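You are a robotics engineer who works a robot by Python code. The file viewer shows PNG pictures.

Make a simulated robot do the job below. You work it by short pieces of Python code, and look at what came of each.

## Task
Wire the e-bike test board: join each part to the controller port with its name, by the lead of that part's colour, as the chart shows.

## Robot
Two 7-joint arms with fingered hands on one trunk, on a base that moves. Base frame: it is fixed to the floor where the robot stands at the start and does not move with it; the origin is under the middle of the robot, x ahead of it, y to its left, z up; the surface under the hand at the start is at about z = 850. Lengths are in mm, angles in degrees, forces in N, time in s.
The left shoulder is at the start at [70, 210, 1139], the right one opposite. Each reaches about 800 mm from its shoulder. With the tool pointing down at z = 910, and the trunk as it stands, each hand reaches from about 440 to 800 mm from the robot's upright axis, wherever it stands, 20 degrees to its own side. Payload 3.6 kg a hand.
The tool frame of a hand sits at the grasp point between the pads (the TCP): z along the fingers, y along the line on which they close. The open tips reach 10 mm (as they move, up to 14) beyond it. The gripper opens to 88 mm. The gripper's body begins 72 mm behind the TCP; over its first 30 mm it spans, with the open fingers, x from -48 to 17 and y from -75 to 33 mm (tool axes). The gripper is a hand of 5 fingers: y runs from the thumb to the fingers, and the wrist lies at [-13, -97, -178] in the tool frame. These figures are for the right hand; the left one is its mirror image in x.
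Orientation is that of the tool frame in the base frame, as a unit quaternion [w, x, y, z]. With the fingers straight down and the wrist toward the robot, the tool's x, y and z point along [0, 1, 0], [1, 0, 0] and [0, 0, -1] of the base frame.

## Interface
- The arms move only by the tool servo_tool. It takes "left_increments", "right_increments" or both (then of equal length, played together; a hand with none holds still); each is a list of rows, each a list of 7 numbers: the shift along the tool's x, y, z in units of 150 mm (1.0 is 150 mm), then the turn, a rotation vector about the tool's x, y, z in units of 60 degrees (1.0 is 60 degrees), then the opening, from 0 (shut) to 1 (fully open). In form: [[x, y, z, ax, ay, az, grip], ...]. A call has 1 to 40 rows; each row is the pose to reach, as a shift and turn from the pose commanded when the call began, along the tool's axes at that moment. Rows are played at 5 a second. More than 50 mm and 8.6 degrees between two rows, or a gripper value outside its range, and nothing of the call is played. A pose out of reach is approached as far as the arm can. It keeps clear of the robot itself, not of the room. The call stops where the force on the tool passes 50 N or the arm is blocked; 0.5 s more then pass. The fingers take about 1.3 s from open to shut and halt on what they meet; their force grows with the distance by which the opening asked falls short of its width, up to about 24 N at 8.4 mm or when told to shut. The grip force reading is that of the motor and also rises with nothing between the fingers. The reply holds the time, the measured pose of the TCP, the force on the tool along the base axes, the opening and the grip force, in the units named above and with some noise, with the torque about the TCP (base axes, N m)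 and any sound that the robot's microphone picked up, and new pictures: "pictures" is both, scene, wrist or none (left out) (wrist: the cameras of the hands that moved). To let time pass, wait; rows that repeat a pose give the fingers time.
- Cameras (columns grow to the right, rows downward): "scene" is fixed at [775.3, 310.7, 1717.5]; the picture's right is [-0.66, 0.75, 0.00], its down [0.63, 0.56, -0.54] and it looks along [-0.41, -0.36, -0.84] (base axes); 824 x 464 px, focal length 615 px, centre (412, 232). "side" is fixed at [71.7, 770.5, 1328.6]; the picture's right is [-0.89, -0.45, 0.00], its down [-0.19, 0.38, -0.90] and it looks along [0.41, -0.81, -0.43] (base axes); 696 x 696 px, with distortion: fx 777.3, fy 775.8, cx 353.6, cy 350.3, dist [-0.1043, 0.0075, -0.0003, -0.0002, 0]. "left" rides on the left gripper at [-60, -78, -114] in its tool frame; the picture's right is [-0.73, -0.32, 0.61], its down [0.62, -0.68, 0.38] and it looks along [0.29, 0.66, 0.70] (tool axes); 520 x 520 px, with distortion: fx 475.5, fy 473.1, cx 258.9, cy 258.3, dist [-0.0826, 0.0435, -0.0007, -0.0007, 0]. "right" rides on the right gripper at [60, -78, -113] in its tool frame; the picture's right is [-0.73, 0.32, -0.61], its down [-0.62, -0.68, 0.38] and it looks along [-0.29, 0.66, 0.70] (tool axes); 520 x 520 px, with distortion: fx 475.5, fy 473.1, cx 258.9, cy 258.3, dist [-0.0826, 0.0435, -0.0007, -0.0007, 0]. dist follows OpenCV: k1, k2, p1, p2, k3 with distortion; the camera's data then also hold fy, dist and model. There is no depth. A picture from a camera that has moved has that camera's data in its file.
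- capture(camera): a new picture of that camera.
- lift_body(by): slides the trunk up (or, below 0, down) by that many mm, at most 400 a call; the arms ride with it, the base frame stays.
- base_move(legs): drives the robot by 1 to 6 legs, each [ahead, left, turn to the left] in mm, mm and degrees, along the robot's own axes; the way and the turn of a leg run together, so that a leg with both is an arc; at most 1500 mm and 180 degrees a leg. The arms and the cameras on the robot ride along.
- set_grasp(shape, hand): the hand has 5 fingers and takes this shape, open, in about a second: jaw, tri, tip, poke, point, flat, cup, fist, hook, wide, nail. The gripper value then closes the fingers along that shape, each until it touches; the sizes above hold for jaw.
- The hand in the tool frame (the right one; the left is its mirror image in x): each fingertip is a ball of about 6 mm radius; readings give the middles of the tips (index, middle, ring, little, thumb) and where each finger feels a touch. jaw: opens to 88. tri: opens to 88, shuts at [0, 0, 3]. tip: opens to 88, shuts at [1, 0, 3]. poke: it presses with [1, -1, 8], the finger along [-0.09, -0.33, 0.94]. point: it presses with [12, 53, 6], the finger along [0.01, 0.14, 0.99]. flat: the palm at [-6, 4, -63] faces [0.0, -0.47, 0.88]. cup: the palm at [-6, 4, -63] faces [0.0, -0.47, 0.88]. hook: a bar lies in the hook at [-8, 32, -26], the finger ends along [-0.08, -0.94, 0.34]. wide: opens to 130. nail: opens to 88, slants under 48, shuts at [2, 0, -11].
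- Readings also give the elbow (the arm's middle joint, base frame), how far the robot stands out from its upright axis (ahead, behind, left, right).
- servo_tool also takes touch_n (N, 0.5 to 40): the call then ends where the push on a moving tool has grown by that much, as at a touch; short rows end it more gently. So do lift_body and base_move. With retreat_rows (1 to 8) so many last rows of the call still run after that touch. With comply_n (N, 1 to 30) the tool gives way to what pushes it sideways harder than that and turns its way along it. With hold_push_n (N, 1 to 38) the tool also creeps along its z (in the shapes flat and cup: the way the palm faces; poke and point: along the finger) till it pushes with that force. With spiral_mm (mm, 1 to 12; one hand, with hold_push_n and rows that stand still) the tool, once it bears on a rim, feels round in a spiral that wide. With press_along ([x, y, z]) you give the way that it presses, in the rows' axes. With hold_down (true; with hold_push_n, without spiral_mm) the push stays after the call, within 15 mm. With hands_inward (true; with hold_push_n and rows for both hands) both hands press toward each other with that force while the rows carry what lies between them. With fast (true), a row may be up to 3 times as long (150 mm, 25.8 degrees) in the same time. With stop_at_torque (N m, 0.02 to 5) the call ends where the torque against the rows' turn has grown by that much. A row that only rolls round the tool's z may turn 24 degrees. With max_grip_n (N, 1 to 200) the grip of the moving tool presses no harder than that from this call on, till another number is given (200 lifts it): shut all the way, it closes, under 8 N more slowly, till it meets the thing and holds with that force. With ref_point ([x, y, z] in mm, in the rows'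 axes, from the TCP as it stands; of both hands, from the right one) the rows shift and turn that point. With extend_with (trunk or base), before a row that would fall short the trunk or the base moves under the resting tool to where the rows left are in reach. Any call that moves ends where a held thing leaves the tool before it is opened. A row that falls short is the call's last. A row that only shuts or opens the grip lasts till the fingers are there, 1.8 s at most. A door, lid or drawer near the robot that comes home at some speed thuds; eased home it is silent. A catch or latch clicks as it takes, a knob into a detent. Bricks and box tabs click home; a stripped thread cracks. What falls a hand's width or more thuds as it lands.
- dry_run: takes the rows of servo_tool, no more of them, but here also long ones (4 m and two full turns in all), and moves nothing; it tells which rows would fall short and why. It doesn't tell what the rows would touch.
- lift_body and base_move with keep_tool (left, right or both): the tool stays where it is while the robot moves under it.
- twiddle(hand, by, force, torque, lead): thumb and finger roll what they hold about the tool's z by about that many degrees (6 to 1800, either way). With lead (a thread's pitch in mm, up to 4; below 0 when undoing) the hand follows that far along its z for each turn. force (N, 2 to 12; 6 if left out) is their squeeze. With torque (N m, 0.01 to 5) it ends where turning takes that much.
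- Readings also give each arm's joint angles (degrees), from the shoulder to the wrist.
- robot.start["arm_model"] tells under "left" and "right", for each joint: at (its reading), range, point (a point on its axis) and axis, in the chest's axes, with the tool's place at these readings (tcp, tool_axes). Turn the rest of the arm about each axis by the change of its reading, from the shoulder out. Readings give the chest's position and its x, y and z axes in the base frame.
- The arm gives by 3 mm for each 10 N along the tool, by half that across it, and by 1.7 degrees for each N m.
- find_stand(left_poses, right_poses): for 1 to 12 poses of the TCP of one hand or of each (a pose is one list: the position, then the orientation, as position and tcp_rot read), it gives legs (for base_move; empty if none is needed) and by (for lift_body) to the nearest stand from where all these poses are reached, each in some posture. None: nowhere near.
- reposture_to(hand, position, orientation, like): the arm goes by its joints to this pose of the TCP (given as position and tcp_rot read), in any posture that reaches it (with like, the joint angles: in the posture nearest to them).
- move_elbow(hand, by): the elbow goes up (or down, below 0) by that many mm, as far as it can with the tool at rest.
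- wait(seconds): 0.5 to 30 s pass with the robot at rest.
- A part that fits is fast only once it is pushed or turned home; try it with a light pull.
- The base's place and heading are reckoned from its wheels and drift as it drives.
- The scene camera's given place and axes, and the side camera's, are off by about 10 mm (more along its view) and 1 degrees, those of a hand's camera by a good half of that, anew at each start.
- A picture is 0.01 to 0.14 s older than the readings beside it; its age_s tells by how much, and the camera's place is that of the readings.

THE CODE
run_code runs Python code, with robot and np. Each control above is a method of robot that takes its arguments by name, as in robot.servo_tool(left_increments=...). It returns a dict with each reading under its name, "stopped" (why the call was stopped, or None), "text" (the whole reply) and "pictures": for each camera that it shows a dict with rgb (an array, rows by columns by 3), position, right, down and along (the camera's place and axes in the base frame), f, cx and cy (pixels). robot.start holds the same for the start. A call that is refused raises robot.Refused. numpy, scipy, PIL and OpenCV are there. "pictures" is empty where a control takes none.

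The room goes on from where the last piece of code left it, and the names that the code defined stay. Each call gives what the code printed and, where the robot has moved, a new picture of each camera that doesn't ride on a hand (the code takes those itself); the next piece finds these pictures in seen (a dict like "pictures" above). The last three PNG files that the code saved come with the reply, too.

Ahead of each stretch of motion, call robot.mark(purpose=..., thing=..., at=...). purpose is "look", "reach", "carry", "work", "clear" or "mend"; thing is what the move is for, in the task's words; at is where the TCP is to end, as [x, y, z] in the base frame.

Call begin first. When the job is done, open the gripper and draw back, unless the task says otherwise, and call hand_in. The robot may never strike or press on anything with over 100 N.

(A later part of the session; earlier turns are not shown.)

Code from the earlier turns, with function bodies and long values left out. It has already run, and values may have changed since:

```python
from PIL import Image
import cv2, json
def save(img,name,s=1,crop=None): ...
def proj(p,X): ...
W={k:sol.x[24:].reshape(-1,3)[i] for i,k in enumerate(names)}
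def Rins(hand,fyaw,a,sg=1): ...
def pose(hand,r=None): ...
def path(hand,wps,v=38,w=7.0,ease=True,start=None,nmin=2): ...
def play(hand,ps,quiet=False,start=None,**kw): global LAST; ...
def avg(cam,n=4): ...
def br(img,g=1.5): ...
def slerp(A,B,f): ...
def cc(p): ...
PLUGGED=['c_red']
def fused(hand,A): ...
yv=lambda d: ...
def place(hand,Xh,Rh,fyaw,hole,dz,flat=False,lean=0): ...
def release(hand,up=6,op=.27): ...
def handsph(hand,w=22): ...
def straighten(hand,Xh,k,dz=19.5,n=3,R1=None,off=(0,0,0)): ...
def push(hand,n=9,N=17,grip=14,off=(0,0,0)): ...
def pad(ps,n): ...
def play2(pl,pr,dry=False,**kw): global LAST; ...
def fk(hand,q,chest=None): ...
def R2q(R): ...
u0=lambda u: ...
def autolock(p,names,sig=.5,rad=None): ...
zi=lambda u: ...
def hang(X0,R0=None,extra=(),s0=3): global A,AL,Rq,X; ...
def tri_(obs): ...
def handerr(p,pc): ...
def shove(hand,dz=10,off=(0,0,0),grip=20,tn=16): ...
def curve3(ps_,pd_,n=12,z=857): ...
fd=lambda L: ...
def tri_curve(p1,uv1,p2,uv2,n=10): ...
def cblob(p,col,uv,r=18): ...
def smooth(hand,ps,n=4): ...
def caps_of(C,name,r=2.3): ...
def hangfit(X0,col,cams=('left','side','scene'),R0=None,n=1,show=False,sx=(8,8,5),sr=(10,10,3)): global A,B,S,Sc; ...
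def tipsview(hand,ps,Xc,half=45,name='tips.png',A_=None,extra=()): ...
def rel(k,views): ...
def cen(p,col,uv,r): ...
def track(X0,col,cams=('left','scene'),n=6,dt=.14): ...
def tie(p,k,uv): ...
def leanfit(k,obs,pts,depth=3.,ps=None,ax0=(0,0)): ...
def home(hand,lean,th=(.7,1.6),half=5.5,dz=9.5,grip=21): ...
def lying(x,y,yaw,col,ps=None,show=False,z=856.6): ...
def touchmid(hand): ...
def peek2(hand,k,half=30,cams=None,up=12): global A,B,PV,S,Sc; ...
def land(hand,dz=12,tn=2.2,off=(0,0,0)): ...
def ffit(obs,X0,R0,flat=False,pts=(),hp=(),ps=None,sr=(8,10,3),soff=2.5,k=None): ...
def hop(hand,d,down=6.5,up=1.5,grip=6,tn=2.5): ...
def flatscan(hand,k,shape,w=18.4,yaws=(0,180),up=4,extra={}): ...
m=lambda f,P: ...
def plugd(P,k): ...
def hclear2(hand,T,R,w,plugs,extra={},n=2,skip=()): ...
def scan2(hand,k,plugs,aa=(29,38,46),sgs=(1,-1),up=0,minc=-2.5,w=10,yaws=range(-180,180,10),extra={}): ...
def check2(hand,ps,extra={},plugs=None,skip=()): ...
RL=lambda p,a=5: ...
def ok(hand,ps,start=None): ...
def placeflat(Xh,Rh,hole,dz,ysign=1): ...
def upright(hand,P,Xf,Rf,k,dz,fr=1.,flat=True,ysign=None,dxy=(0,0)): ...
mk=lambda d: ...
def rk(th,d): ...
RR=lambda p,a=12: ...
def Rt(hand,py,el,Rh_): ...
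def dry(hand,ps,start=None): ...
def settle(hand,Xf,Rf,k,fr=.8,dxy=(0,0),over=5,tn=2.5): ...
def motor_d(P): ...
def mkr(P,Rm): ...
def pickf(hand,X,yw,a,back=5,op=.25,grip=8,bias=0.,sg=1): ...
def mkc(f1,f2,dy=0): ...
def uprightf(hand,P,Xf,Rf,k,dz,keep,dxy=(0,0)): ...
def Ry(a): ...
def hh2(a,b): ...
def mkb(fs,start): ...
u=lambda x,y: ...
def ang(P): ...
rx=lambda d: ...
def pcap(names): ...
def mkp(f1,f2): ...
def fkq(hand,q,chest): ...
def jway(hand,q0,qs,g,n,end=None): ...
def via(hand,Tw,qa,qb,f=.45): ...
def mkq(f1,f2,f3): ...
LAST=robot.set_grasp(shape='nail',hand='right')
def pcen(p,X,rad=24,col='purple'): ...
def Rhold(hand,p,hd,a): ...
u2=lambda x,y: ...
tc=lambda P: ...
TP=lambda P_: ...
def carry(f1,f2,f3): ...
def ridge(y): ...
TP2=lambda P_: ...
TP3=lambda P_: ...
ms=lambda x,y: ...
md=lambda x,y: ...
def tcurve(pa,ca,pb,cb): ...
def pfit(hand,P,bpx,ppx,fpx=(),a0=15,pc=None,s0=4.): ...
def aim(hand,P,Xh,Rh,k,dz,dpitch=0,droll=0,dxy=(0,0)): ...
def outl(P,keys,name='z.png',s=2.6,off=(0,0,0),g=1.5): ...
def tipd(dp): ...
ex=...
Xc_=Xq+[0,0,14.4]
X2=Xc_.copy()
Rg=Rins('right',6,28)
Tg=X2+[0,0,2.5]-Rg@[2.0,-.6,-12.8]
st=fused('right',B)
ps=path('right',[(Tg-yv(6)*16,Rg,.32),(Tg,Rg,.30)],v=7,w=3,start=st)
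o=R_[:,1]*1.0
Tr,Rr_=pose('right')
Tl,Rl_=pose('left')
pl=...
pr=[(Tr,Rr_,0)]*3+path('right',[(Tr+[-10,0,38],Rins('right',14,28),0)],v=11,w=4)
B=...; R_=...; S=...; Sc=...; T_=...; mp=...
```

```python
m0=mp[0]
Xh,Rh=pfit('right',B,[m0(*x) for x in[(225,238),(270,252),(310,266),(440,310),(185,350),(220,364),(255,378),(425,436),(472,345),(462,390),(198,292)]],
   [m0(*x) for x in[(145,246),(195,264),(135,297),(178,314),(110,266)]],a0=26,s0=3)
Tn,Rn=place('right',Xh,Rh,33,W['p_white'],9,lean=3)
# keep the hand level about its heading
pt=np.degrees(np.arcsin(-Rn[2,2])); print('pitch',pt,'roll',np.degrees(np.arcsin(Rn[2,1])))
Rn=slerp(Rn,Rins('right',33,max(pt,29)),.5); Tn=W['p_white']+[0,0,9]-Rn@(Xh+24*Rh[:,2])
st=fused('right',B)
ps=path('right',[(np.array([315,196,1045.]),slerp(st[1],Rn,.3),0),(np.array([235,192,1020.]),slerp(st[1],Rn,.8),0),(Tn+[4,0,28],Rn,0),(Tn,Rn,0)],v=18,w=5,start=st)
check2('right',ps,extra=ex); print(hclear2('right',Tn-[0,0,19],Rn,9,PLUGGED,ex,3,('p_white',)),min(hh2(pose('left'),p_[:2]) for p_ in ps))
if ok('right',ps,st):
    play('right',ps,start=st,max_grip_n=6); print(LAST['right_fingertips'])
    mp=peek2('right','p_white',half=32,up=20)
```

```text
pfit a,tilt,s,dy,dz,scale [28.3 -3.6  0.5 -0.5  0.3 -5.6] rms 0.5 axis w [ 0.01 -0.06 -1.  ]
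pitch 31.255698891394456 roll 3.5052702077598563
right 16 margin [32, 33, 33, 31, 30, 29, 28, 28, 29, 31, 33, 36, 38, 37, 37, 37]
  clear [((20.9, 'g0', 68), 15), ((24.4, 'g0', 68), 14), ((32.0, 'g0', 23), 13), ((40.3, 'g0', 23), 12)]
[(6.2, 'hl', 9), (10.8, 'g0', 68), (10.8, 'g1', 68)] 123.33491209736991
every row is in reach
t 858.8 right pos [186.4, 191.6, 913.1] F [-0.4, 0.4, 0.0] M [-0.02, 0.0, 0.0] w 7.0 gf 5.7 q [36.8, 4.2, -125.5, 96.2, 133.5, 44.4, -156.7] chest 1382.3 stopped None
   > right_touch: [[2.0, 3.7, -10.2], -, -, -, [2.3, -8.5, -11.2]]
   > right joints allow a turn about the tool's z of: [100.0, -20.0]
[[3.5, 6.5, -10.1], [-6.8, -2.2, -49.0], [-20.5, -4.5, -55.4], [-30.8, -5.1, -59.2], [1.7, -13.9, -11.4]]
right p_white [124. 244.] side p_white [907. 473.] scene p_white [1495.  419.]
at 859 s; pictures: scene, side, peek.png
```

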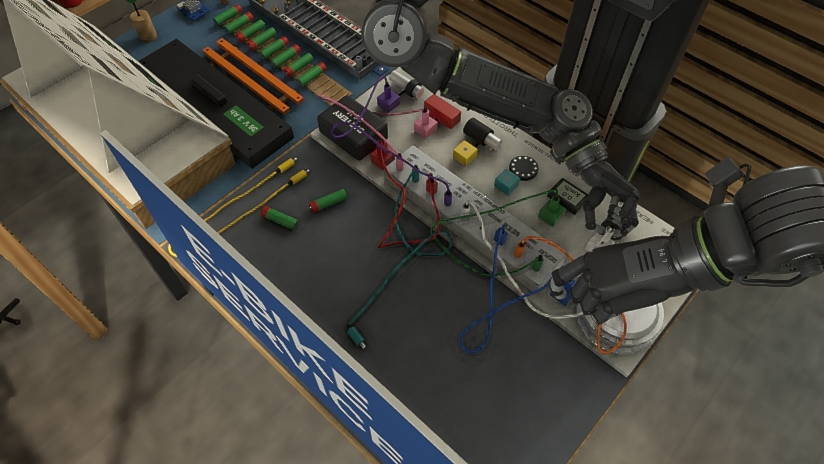

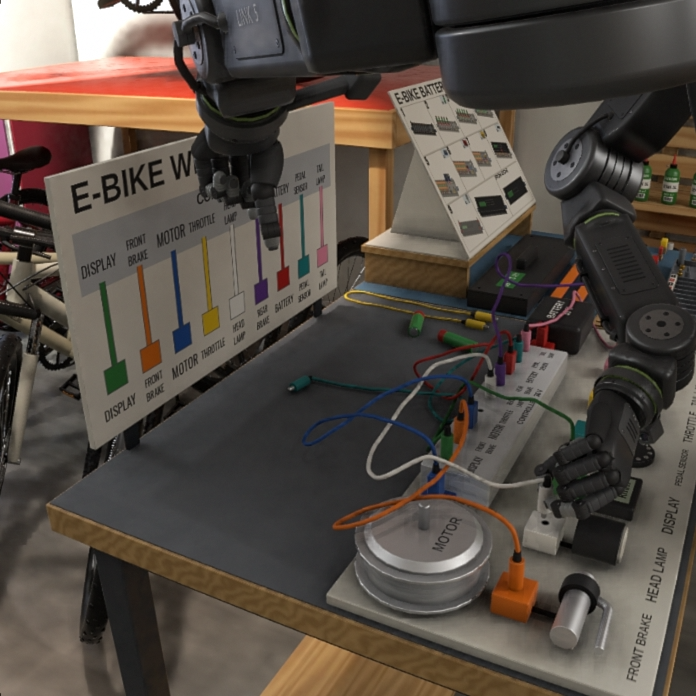

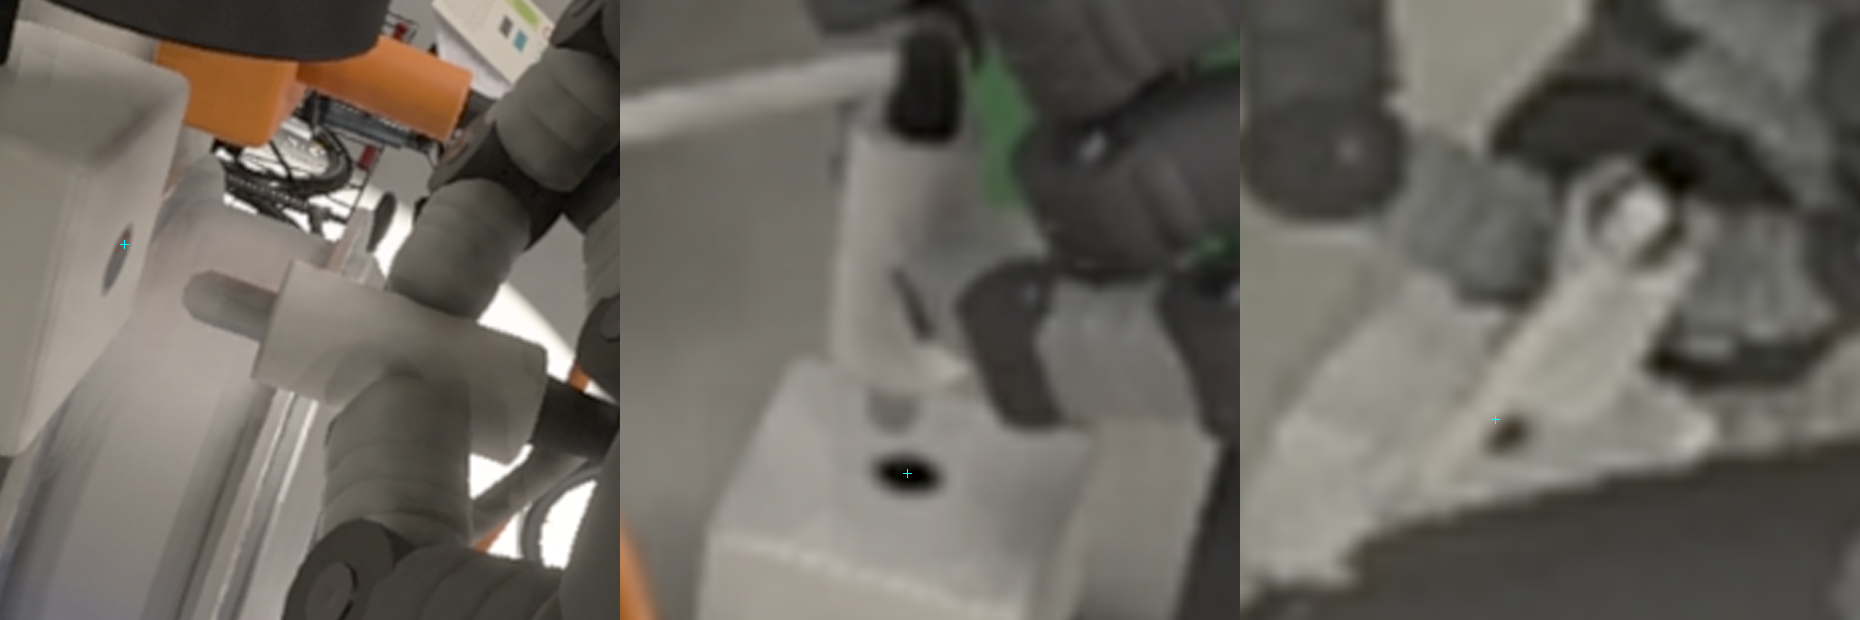

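```python
import time
T,R=fused('right',B)
X0=T+R@Xh; R0=R@Rh
print(X0-W['p_white'],R0[:,2])
bpx=[mp[0](*p) for p in [(295,261),(340,275),(385,290),(500,332),(546,350),(255,376),(300,390),(345,402),(510,457)]]
ppx=[mp[0](*p) for p in [(215,270),(272,294),(205,322),(258,340),(183,293)]]
Xh2,Rh2=pfit('right',B,bpx,ppx,a0=28)
X1=T+R@Xh2; R1=R@Rh2
print(X1-W['p_white'],R1[:,2], X1+21.3*R1[:,2]-W['p_white'])
obs=[(B,'b',bpx),(B,'p',ppx),(S,'b',[mp[1](*p) for p in [(848,140),(833,330)]])]
Xf,Rf,off=ffit(obs,X1,R1,False,pts=[(S,mp[1](892,434),24,1.)],hp=[(B,mp[0](118,260),W['p_white'],1.)],ps=[B,S,Sc],k='p_white')
```

```text
[ 2.53  0.83 30.52] [-0.02 -0.06 -1.  ]
pfit a,tilt,s,dy,dz,scale [28.9 -3.6  1.1 -0.2  0.2 -6.2] rms 0.9 axis w [-0.01 -0.05 -1.  ]
[ 2.37  0.94 29.93] [-0.01 -0.05 -1.  ] [ 2.17 -0.18  8.66]
ffit [-0.1  3.6  1.1  0.7  1.2 -0.  -4.  -3.5  1. ] res [-0.4 -0.  -0.  -1.9  0.5  0.2 -0.7 -2.2 -0.3 -0.8 -3.2 -0.5 -0.5  0.1 -0.  -0.4 -0.2 -0.8  0.1  0.4] axis [-0.02 -0.07 -1.  ]
   ball-hole [1.8 3.  9.8] centre [ 2.2  4.6 31.1]
at 859 s; pictures: fit.png
```

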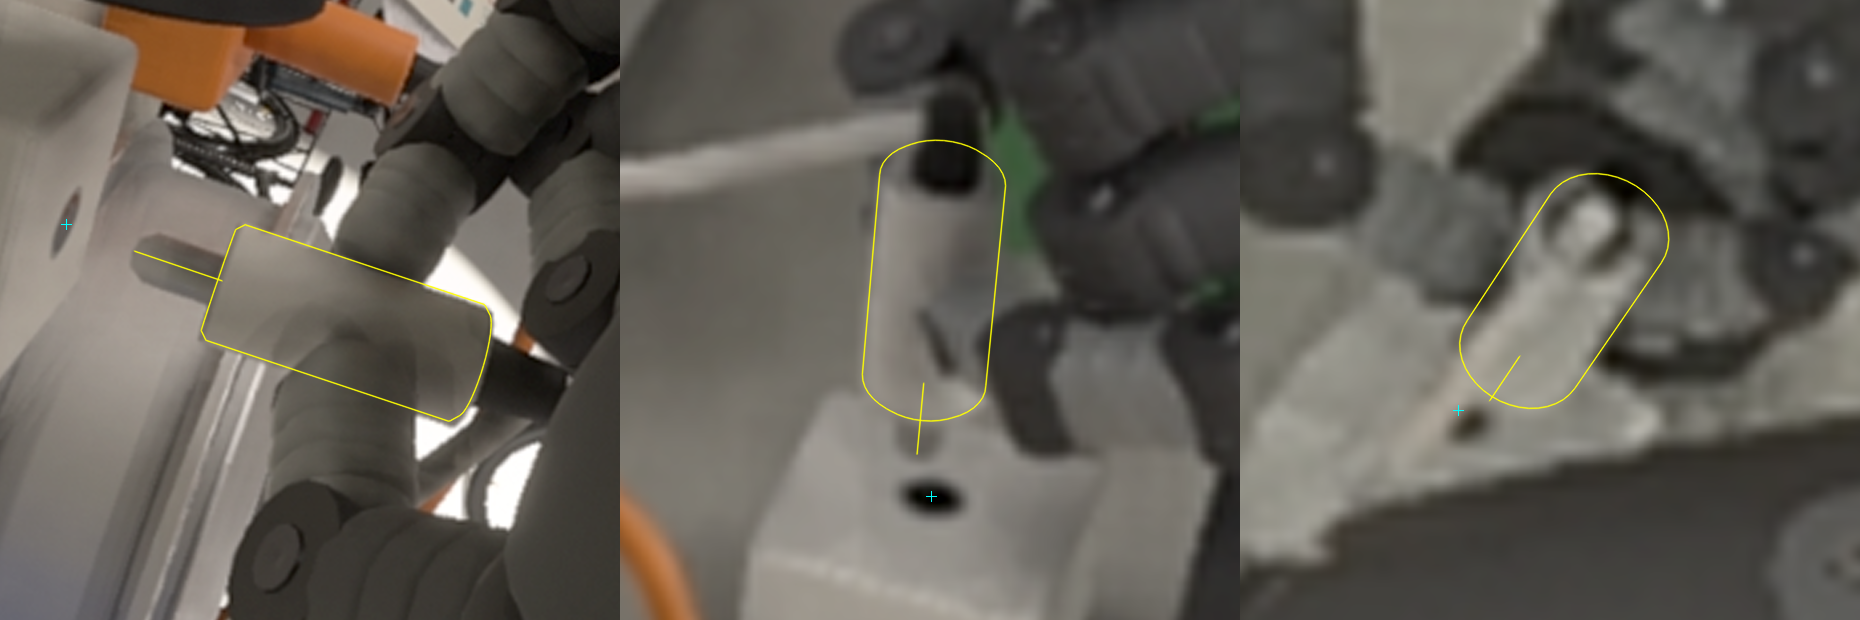

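```python
robot.mark(purpose='carry',thing='white lead, second plug, into the headlamp socket',at=[184,191,902])
Xh,Rh=settle('right',X1+[-.2,.6,.4],R1,'p_white',fr=.6)
print(LAST['text'][:900])
mp=peek2('right','p_white',half=26)
```

```text
t 860.5 right pos [184.5, 191.8, 906.6] F [-0.2, 0.1, -0.4] M [0.0, -0.02, 0.03] w 6.0 gf 6.7 q [35.0, 4.6, -125.3, 93.7, 128.0, 43.2, -152.9] chest 1382.3 stopped stopped in row 5 (right hand): the force on the tool changed by as much as was asked; the commanded pose now lies on the row's line, as far along as the tool got
   > right_touch: [[2.1, 3.1, -8.9], -, -, -, [2.0, -9.7, -10.1]]
   > right joints allow a turn about the tool's z of: [100.0, -30.0]
   > stopped in row 5 (right hand): the force on the tool changed by as much as was asked; the commanded pose now lies on the row's line, as far along as the tool got
from level [ 0.2  0.7 -0.4] [[3.5, 6.5, -10.1], [-6.8, -2.2, -49.0], [-20.5, -4.5, -55.4], [-30.8, -5.1, -59.2], [1.7, -13.9, -11.4]]
time: 860.5
left_position: [426.8, 251.2, 1149.7]
left_tcp_rot: [0.046, 0.923, 0.381, -0.019]
left_force: [0.3, -0.3, -0.8]
left_moment: [-0.01, -0.01, -0.02]
left_gripper_width: 59.8
left_grasp_force: 0.0
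left_shape: nail
left_fingertips: [[0.1, 36.3, -4.0], [6.5, -3.9, -39.0], [20.8, -6.9, -46.8], [29.7, -7.4, -51.8], [-0.8, -37.0, -4.6]]
left_joint angles: [49.1, 82.9, -59.1, 124.6, 88.9, -44.0, -6.9]
left_elbow: [124.9, 512.8, 1353.1]
right_position: [184.5, 191.8, 906.6]
right_tcp_rot: [0.476, -0.227, 0.834, 0.159]
right_force: [-0.2, 0.1, -0.4]
right_moment: [0.0, -0.02, 0.03]
right_gripper_width: 6.0
right_grasp_force: 6.7
right_shape: nail
right_fingertips: [[3.5, 6.5, -10.1], [-6.8, -2.2, -49.0], [-20.5, -4.5, -55.4], [-30.8, -5.1, -59.2], [1.7, -13.9, -11.4]]
right_touch: [[2.1, 3.1, -8.9], -, -, -, [2.0, -9.7, -10.1]]
right_joint angles: [35.0, 4.6, -125.3, 93.7, 128.0, 43.2, 
right p_white [172. 262.] side p_white [913. 430.] scene p_white [1510.  390.]
at 860 s; pictures: scene, side, peek.png
```

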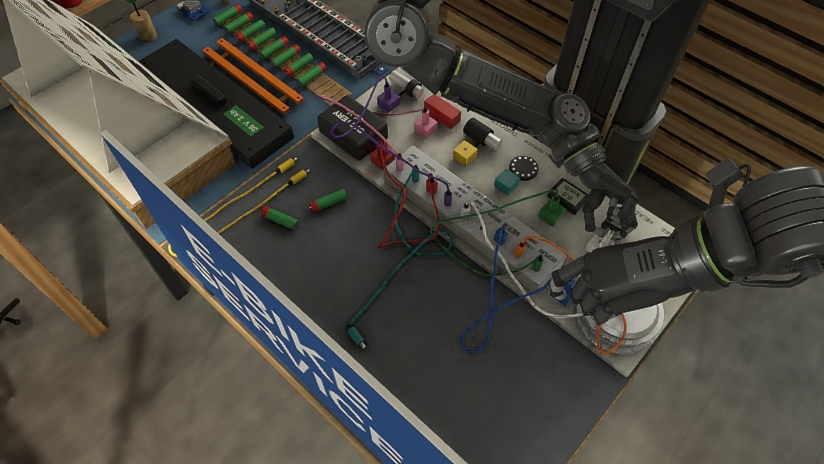

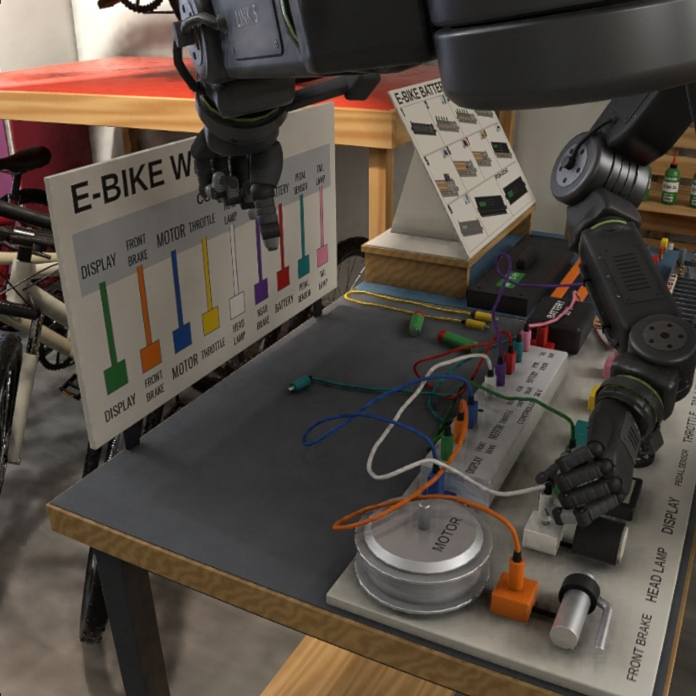

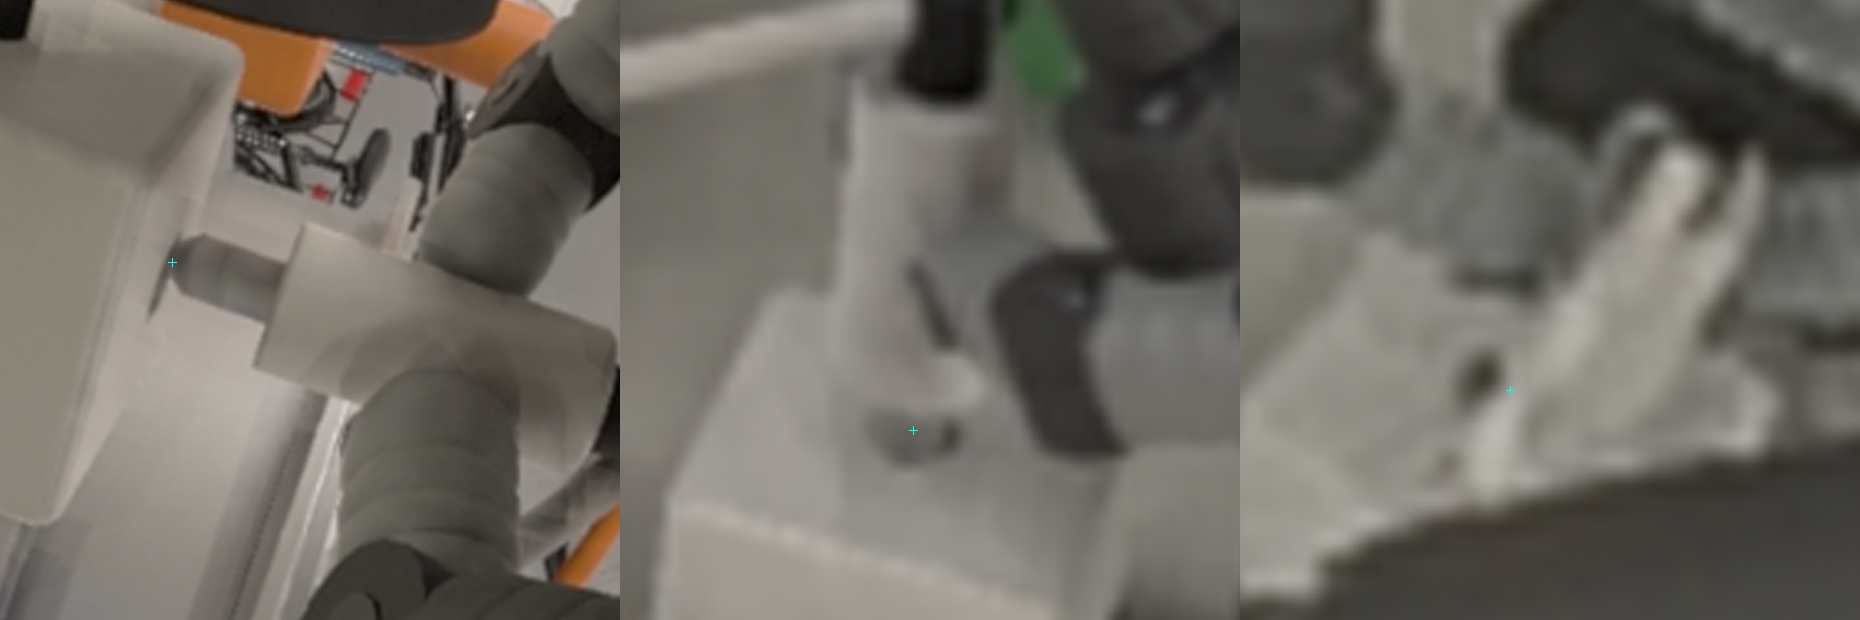

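```python
mp=peek2('right','p_white',half=13,up=2)
im=np.array(Image.open('peek.png')).astype(float)
out=[]
for j in range(3):
    a=im[:,620*j:620*(j+1)]; lo,hi=np.percentile(a,[2,99.5]); out.append(np.clip((a-lo)/(hi-lo),0,1)**1.4*255)
Image.fromarray(np.hstack(out).astype(np.uint8)).save('peek.png')
for p in (B,S,Sc):
    q=cc(p); print([ (proj(q,W['p_white']+d)-proj(q,W['p_white'])).round(2) for d in np.eye(3)])
print([x[2] for x in PV])
```

```text
right p_white [264. 294.] side p_white [924. 350.] scene p_white [1537.  336.] 
[array([-0.91,  3.15]), array([ 0.99, -1.54]), array([3.48, 1.21])]
[array([-1.05, -0.29]), array([-0.28,  0.6 ]), array([ 0.12, -0.86])]
[array([-0.34,  0.39]), array([0.53, 0.36]), array([ 0.16, -0.33])]
[np.float64(6.561641337574326), np.float64(23.18208624367637), np.float64(40.2206222288628)]
at 860 s; pictures: peek.png
```

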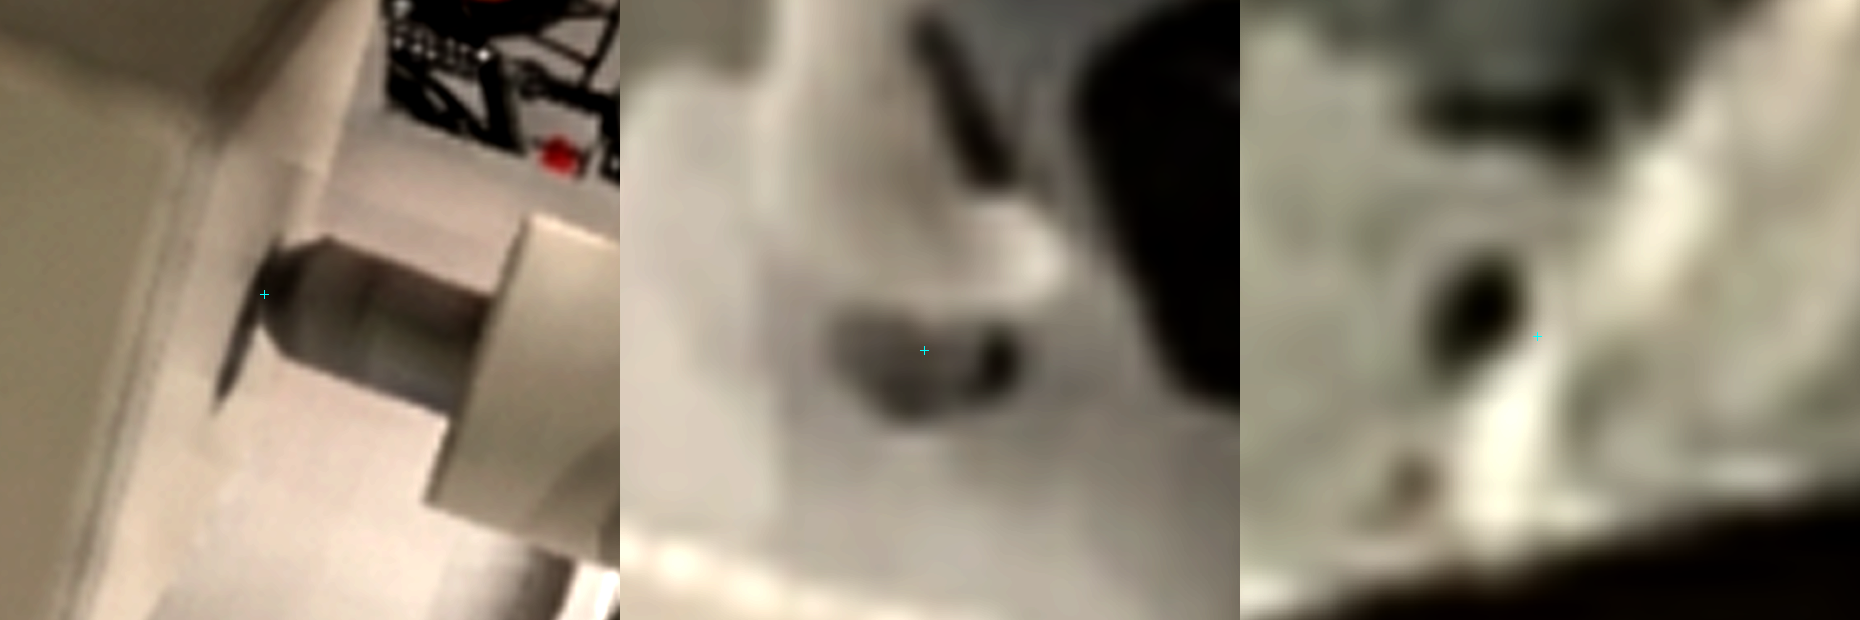

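```python
hop('right',(0.15,3.9),down=6.,up=1.)
print(LAST['right_fingertips'])
mp=peek2('right','p_white',half=26)
```

```text
t 862.0 right pos [185.2, 189.3, 903.7] F [-0.3, 0.1, 0.2] M [0.02, 0.01, -0.01] w 6.0 gf 6.0 q [34.8, 5.2, -125.5, 93.7, 127.1, 43.1, -152.4] chest 1382.3 stopped stopped in row 5 (right hand): the force on the tool changed by as much as was asked; the commanded pose now lies on the row's line, as far along as the tool got
   > right_touch: [[1.8, 2.7, -9.0], -, -, -, [2.5, -9.3, -9.5]]
   > right joints allow a turn about the tool's z of: [100.0, -30.0]
   > stopped in row 5 (right hand): the force on the tool changed by as much as was asked; the commanded pose now lies on the row's line, as far along as the tool got
moved [ 1.2 -2.8 -2.6]
[[3.5, 6.5, -10.1], [-6.8, -2.2, -49.0], [-20.5, -4.5, -55.4], [-30.8, -5.1, -59.2], [1.7, -13.9, -11.4]]
right p_white [173. 262.] side p_white [913. 430.] scene p_white [1510.  390.]
at 862 s; pictures: scene, side, peek.png
```

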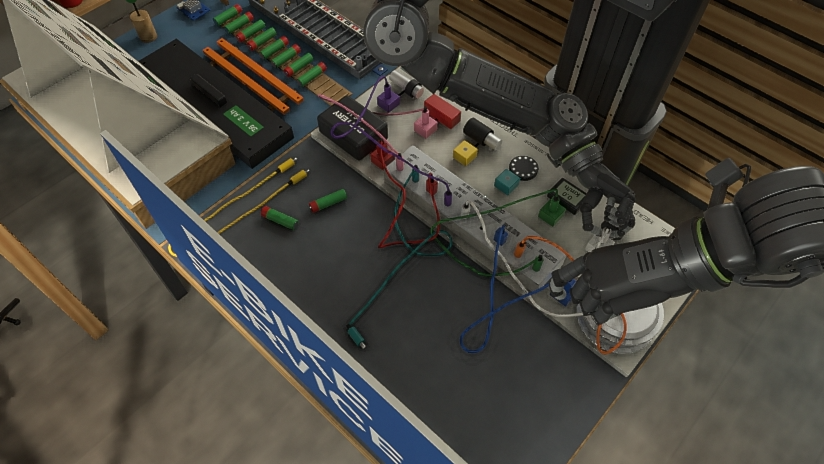

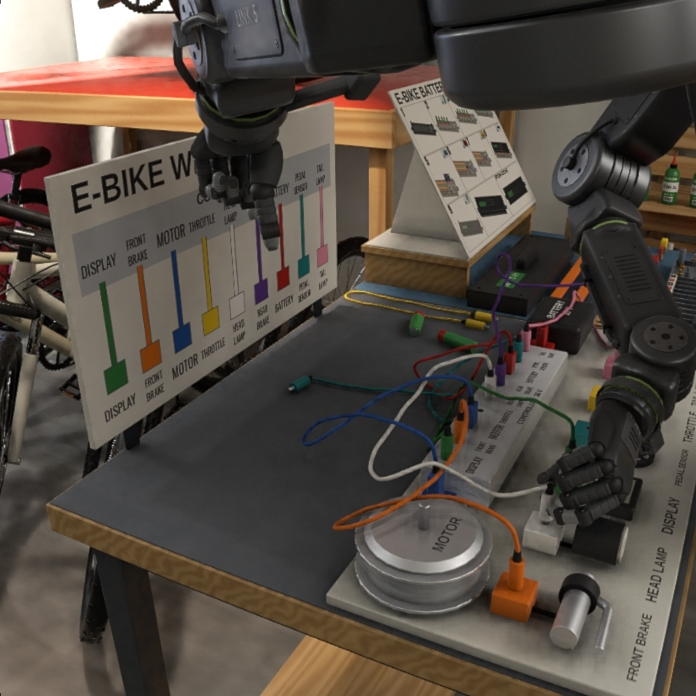

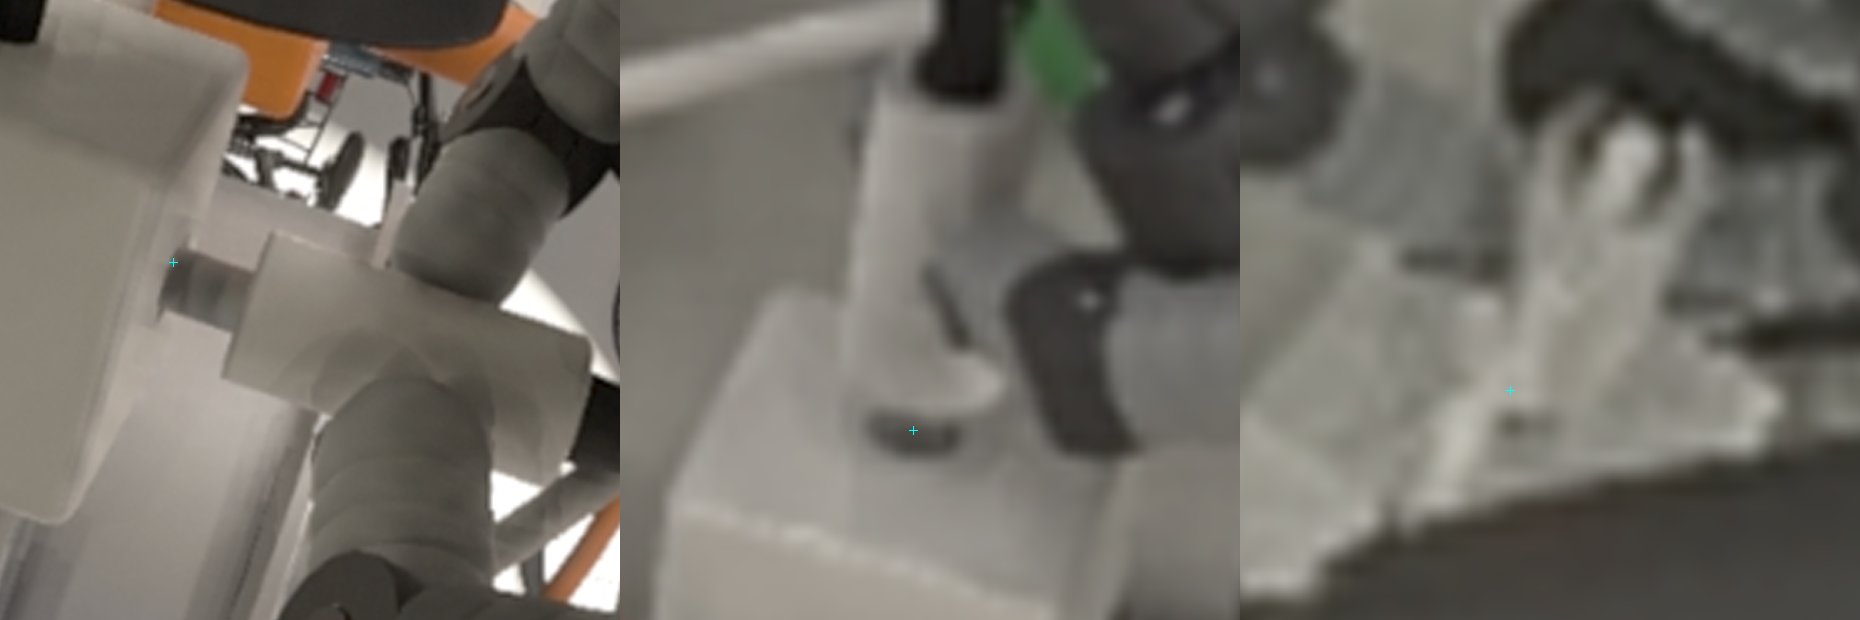

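```python
T,R=fused('right',B)
X0=W['p_white']+[0,1,21.6]; R0=R@Rh
obs=[(B,'b',[mp[0](*p) for p in [(275,233),(320,246),(370,260),(510,308),(570,328),(224,378),(270,393),(320,408),(500,465),(535,478)]]),
     (B,'p',[mp[0](*p) for p in [(200,251),(245,266),(175,310),(228,329)]]),
     (S,'b',[mp[1](*p) for p in [(872,100),(858,220),(845,340),(1025,120)]])]
Xf,Rf,off=ffit(obs,X0,R0,False,pts=[(S,mp[1](915,430),21.5,1.),(B,mp[0](165,278),21.5,1.)],hp=[(B,mp[0](165,278),W['p_white'],1.)],ps=[B,S,Sc],k='p_white',soff=4)
```

```text
ffit [-0.   0.1 -0.2  1.7  1.9 -0.  -3.3 -3.   0.6] res [-0.8 -0.2  0.8 -0.2 -0.3  0.9  0.4 -0.2 -0.7  0.  -0.2 -0.2 -2.  -1.4 -0.9 -0.4 -0.1 -2.   0.3 -0.   0.1 -0.8  0.   0. ] axis [-0.02 -0.06 -1.  ]
   ball-hole [-0.4 -0.2  0.2] centre [-0.   1.1 21.4]
at 862 s; pictures: fit.png
```

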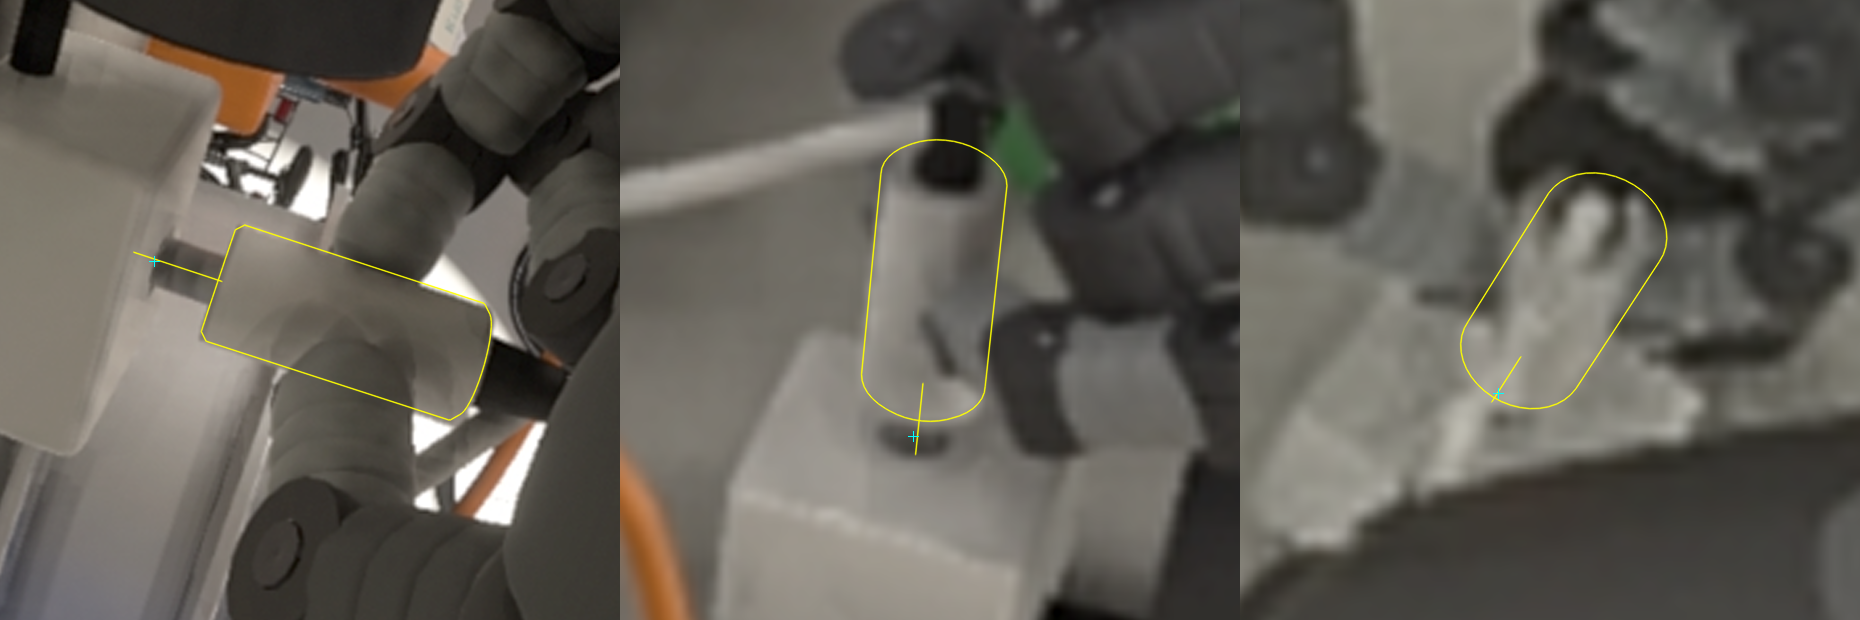

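```python
robot.mark(purpose='work',thing='white lead: press the plug into the headlamp socket',at=[185,188,895])
r=home('right',(0.3,1.0))
print(r); print(LAST['text'][:300]); print([l for l in LAST['text'].split('\n') if 'sound' in l or 'snap' in l])
mp=peek2('right','p_white',half=26)
```

```text
t 863.2 right pos [182.0, 186.3, 899.3] F [-0.6, 0.3, 7.0] M [-0.04, 0.02, 0.0] w 5.8 gf 8.9 q [33.3, 6.0, -124.2, 93.0, 125.6, 41.7, -152.6] chest 1382.2 stopped None
   > right_touch: [[2.3, 4.6, -8.2], -, -, -, [1.1, -7.3, -9.7]]
   > right joints allow a turn about the tool's z of: [90.0, -30.0]
t 864.3 right pos [182.6, 188.0, 892.7] F [0.6, 4.4, 15.4] M [-0.02, 0.09, -0.01] w 5.3 gf 21.0 q [32.5, 5.9, -124.0, 91.0, 123.5, 40.8, -150.6] chest 1382.3 stopped None
   > right_touch: [[2.6, 3.7, -5.1], -, -, -, [0.8, -7.5, -7.6]]
   > right joints allow a turn about the tool's z of: [90.0, -30.0]
   > heard: snap
[[3.0, 8.4, -9.0], [-7.3, -2.5, -49.8], [-21.9, -2.6, -55.2], [-30.8, -5.1, -59.2], [-1.1, -11.8, -11.5]]
True
time: 864.3
left_position: [426.4, 251.0, 1149.8]
left_tcp_rot: [0.045, 0.923, 0.381, -0.018]
left_force: [0.3, -0.2, -0.3]
left_moment: [-0.02, -0.01, -0.01]
left_gripper_width: 59.8
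left_grasp_force: 0.0
left_shape: nail
left_fingertips: [[0.1, 36.3, -4.0], [6.5, -3.9, -39.0], [20.8, -6.9, -46.8],
['heard: snap']
right p_white [172. 263.] side p_white [913. 430.] scene p_white [1510.  390.]
at 864 s; pictures: scene, side, peek.png
```

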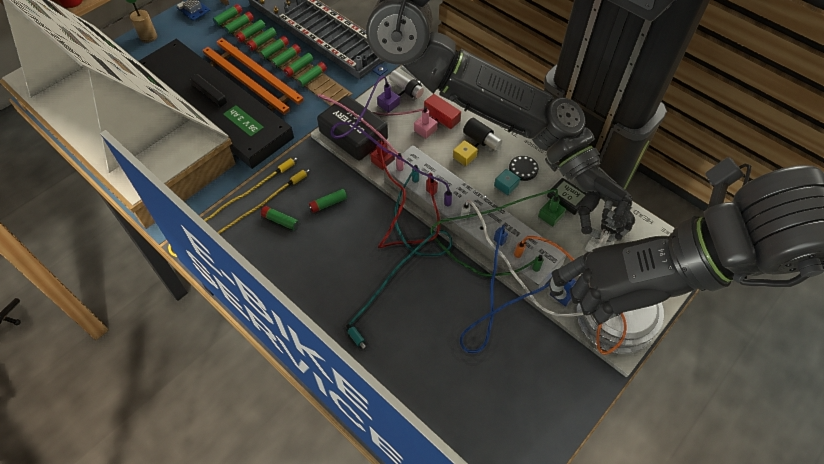

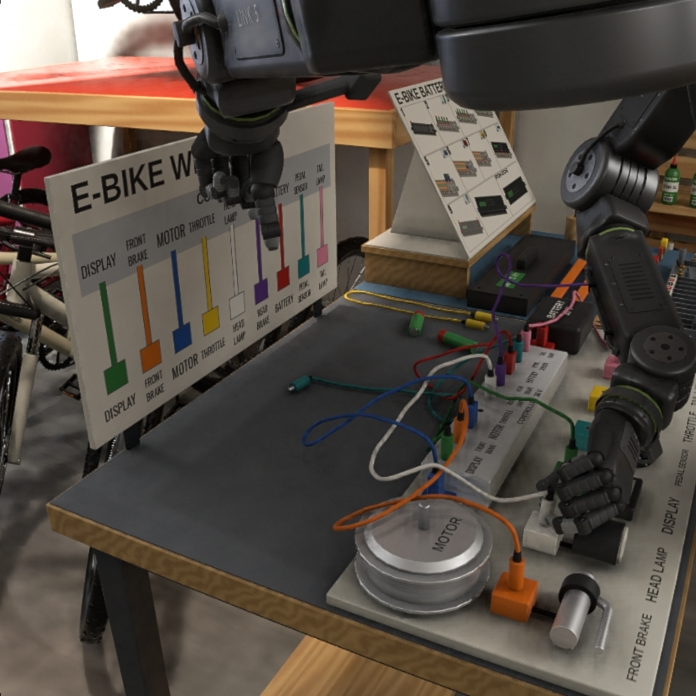

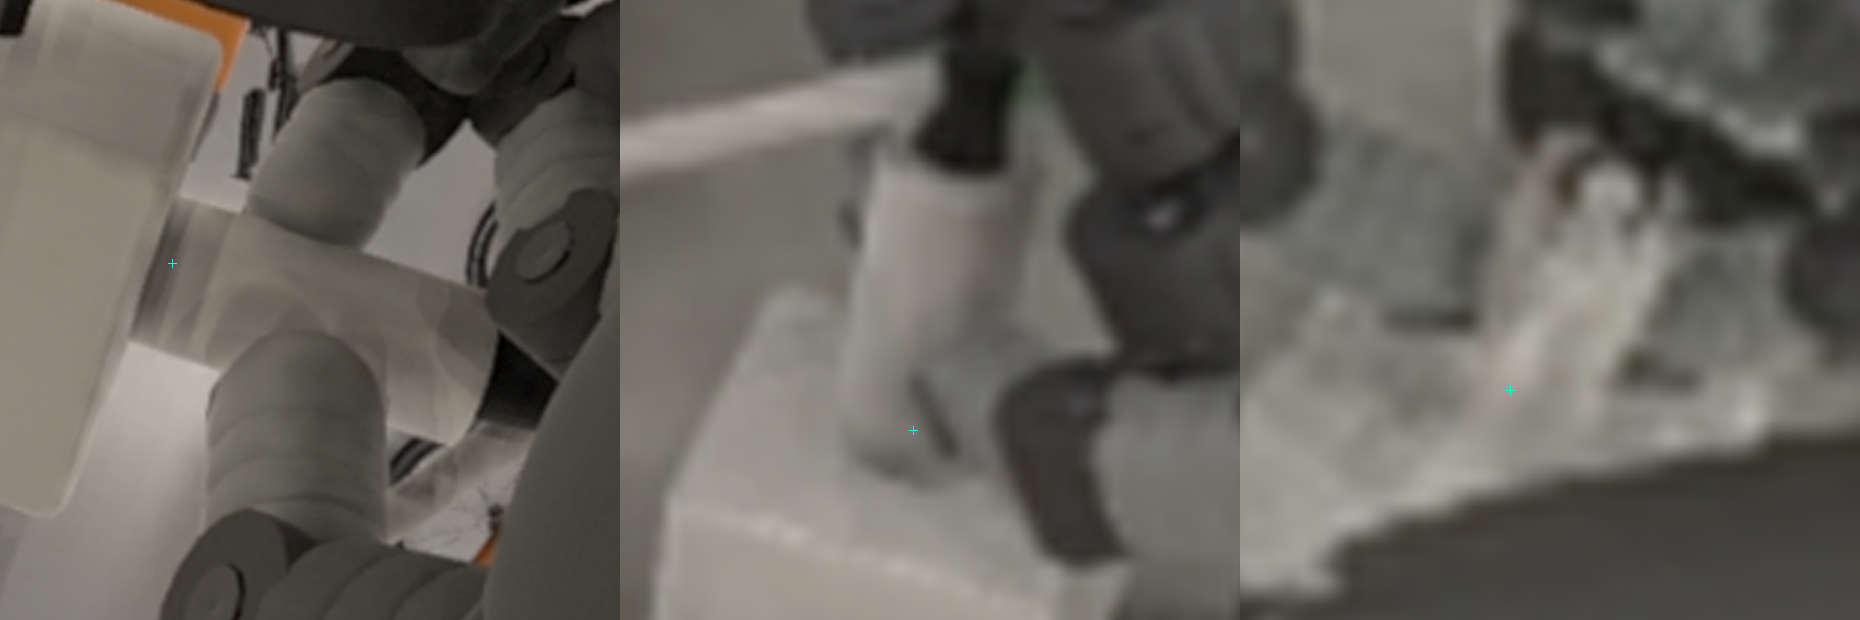

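```python
PLUGGED.append('p_white')
robot.mark(purpose='clear',thing='white lead',at=[182,188,899])
release('right',5,.2)
print(pose('right')[0],LAST['right_force'],LAST['right_touch'] if 'right_touch' in LAST else None)
```

```text
[183.4 186.  891.8] [-0.4, -0.7, 0.3] [None, [-10.6, 1.2, -19.9], None, None, None]
at 866 s; pictures: scene, side
```

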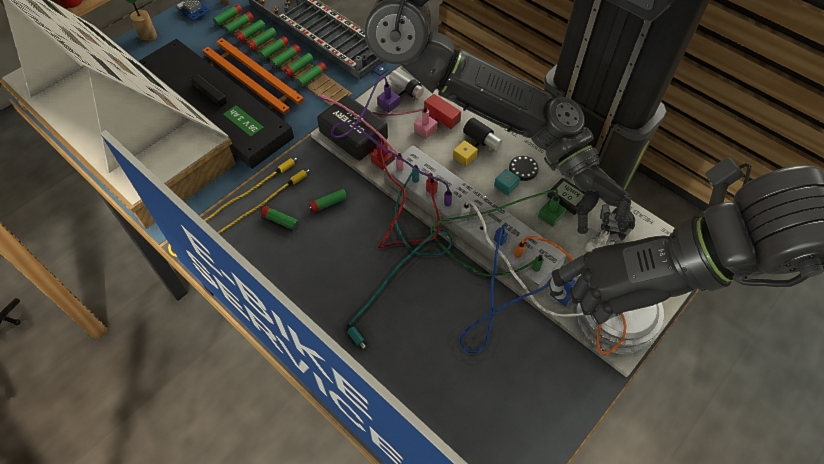

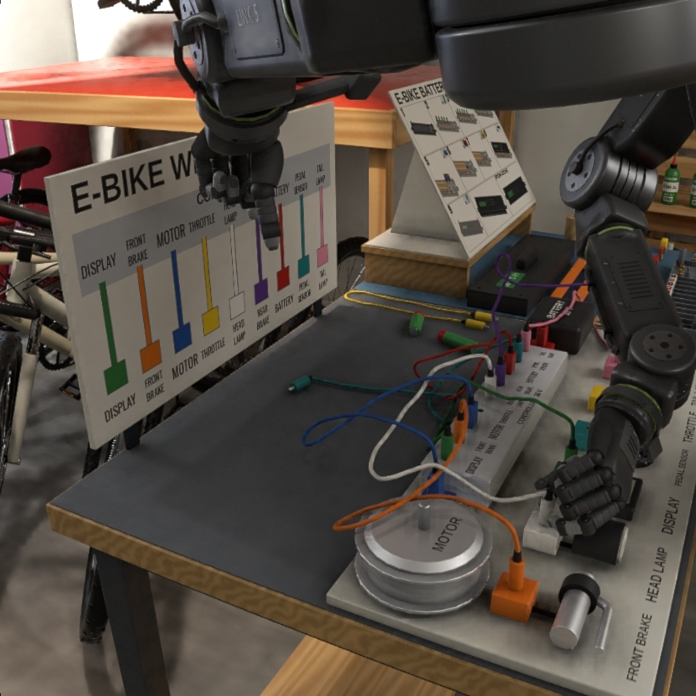

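```python
Sc=avg('scene',10); S=avg('side',8); A=avg('left',4)
def crop(p,x0,y0,x1,y1,s,g=1.6):
    im=cv2.resize(br(p['rgb'],g)[y0:y1,x0:x1],None,fx=s,fy=s,interpolation=cv2.INTER_CUBIC); return im,(lambda x,y:np.array([(x+.5)/s-.5+x0,(y+.5)/s-.5+y0]))
im,mSc=crop(Sc,320,120,580,360,5,2.); Image.fromarray(im).save('a.png')
im,mS=crop(S,380,300,620,470,6,1.8); Image.fromarray(im).save('b.png')
im,mA=crop(A,0,0,520,520,2.2,1.6); Image.fromarray(im).save('c.png')
```

```text
at 866 s; pictures: a.png, b.png, c.png
```

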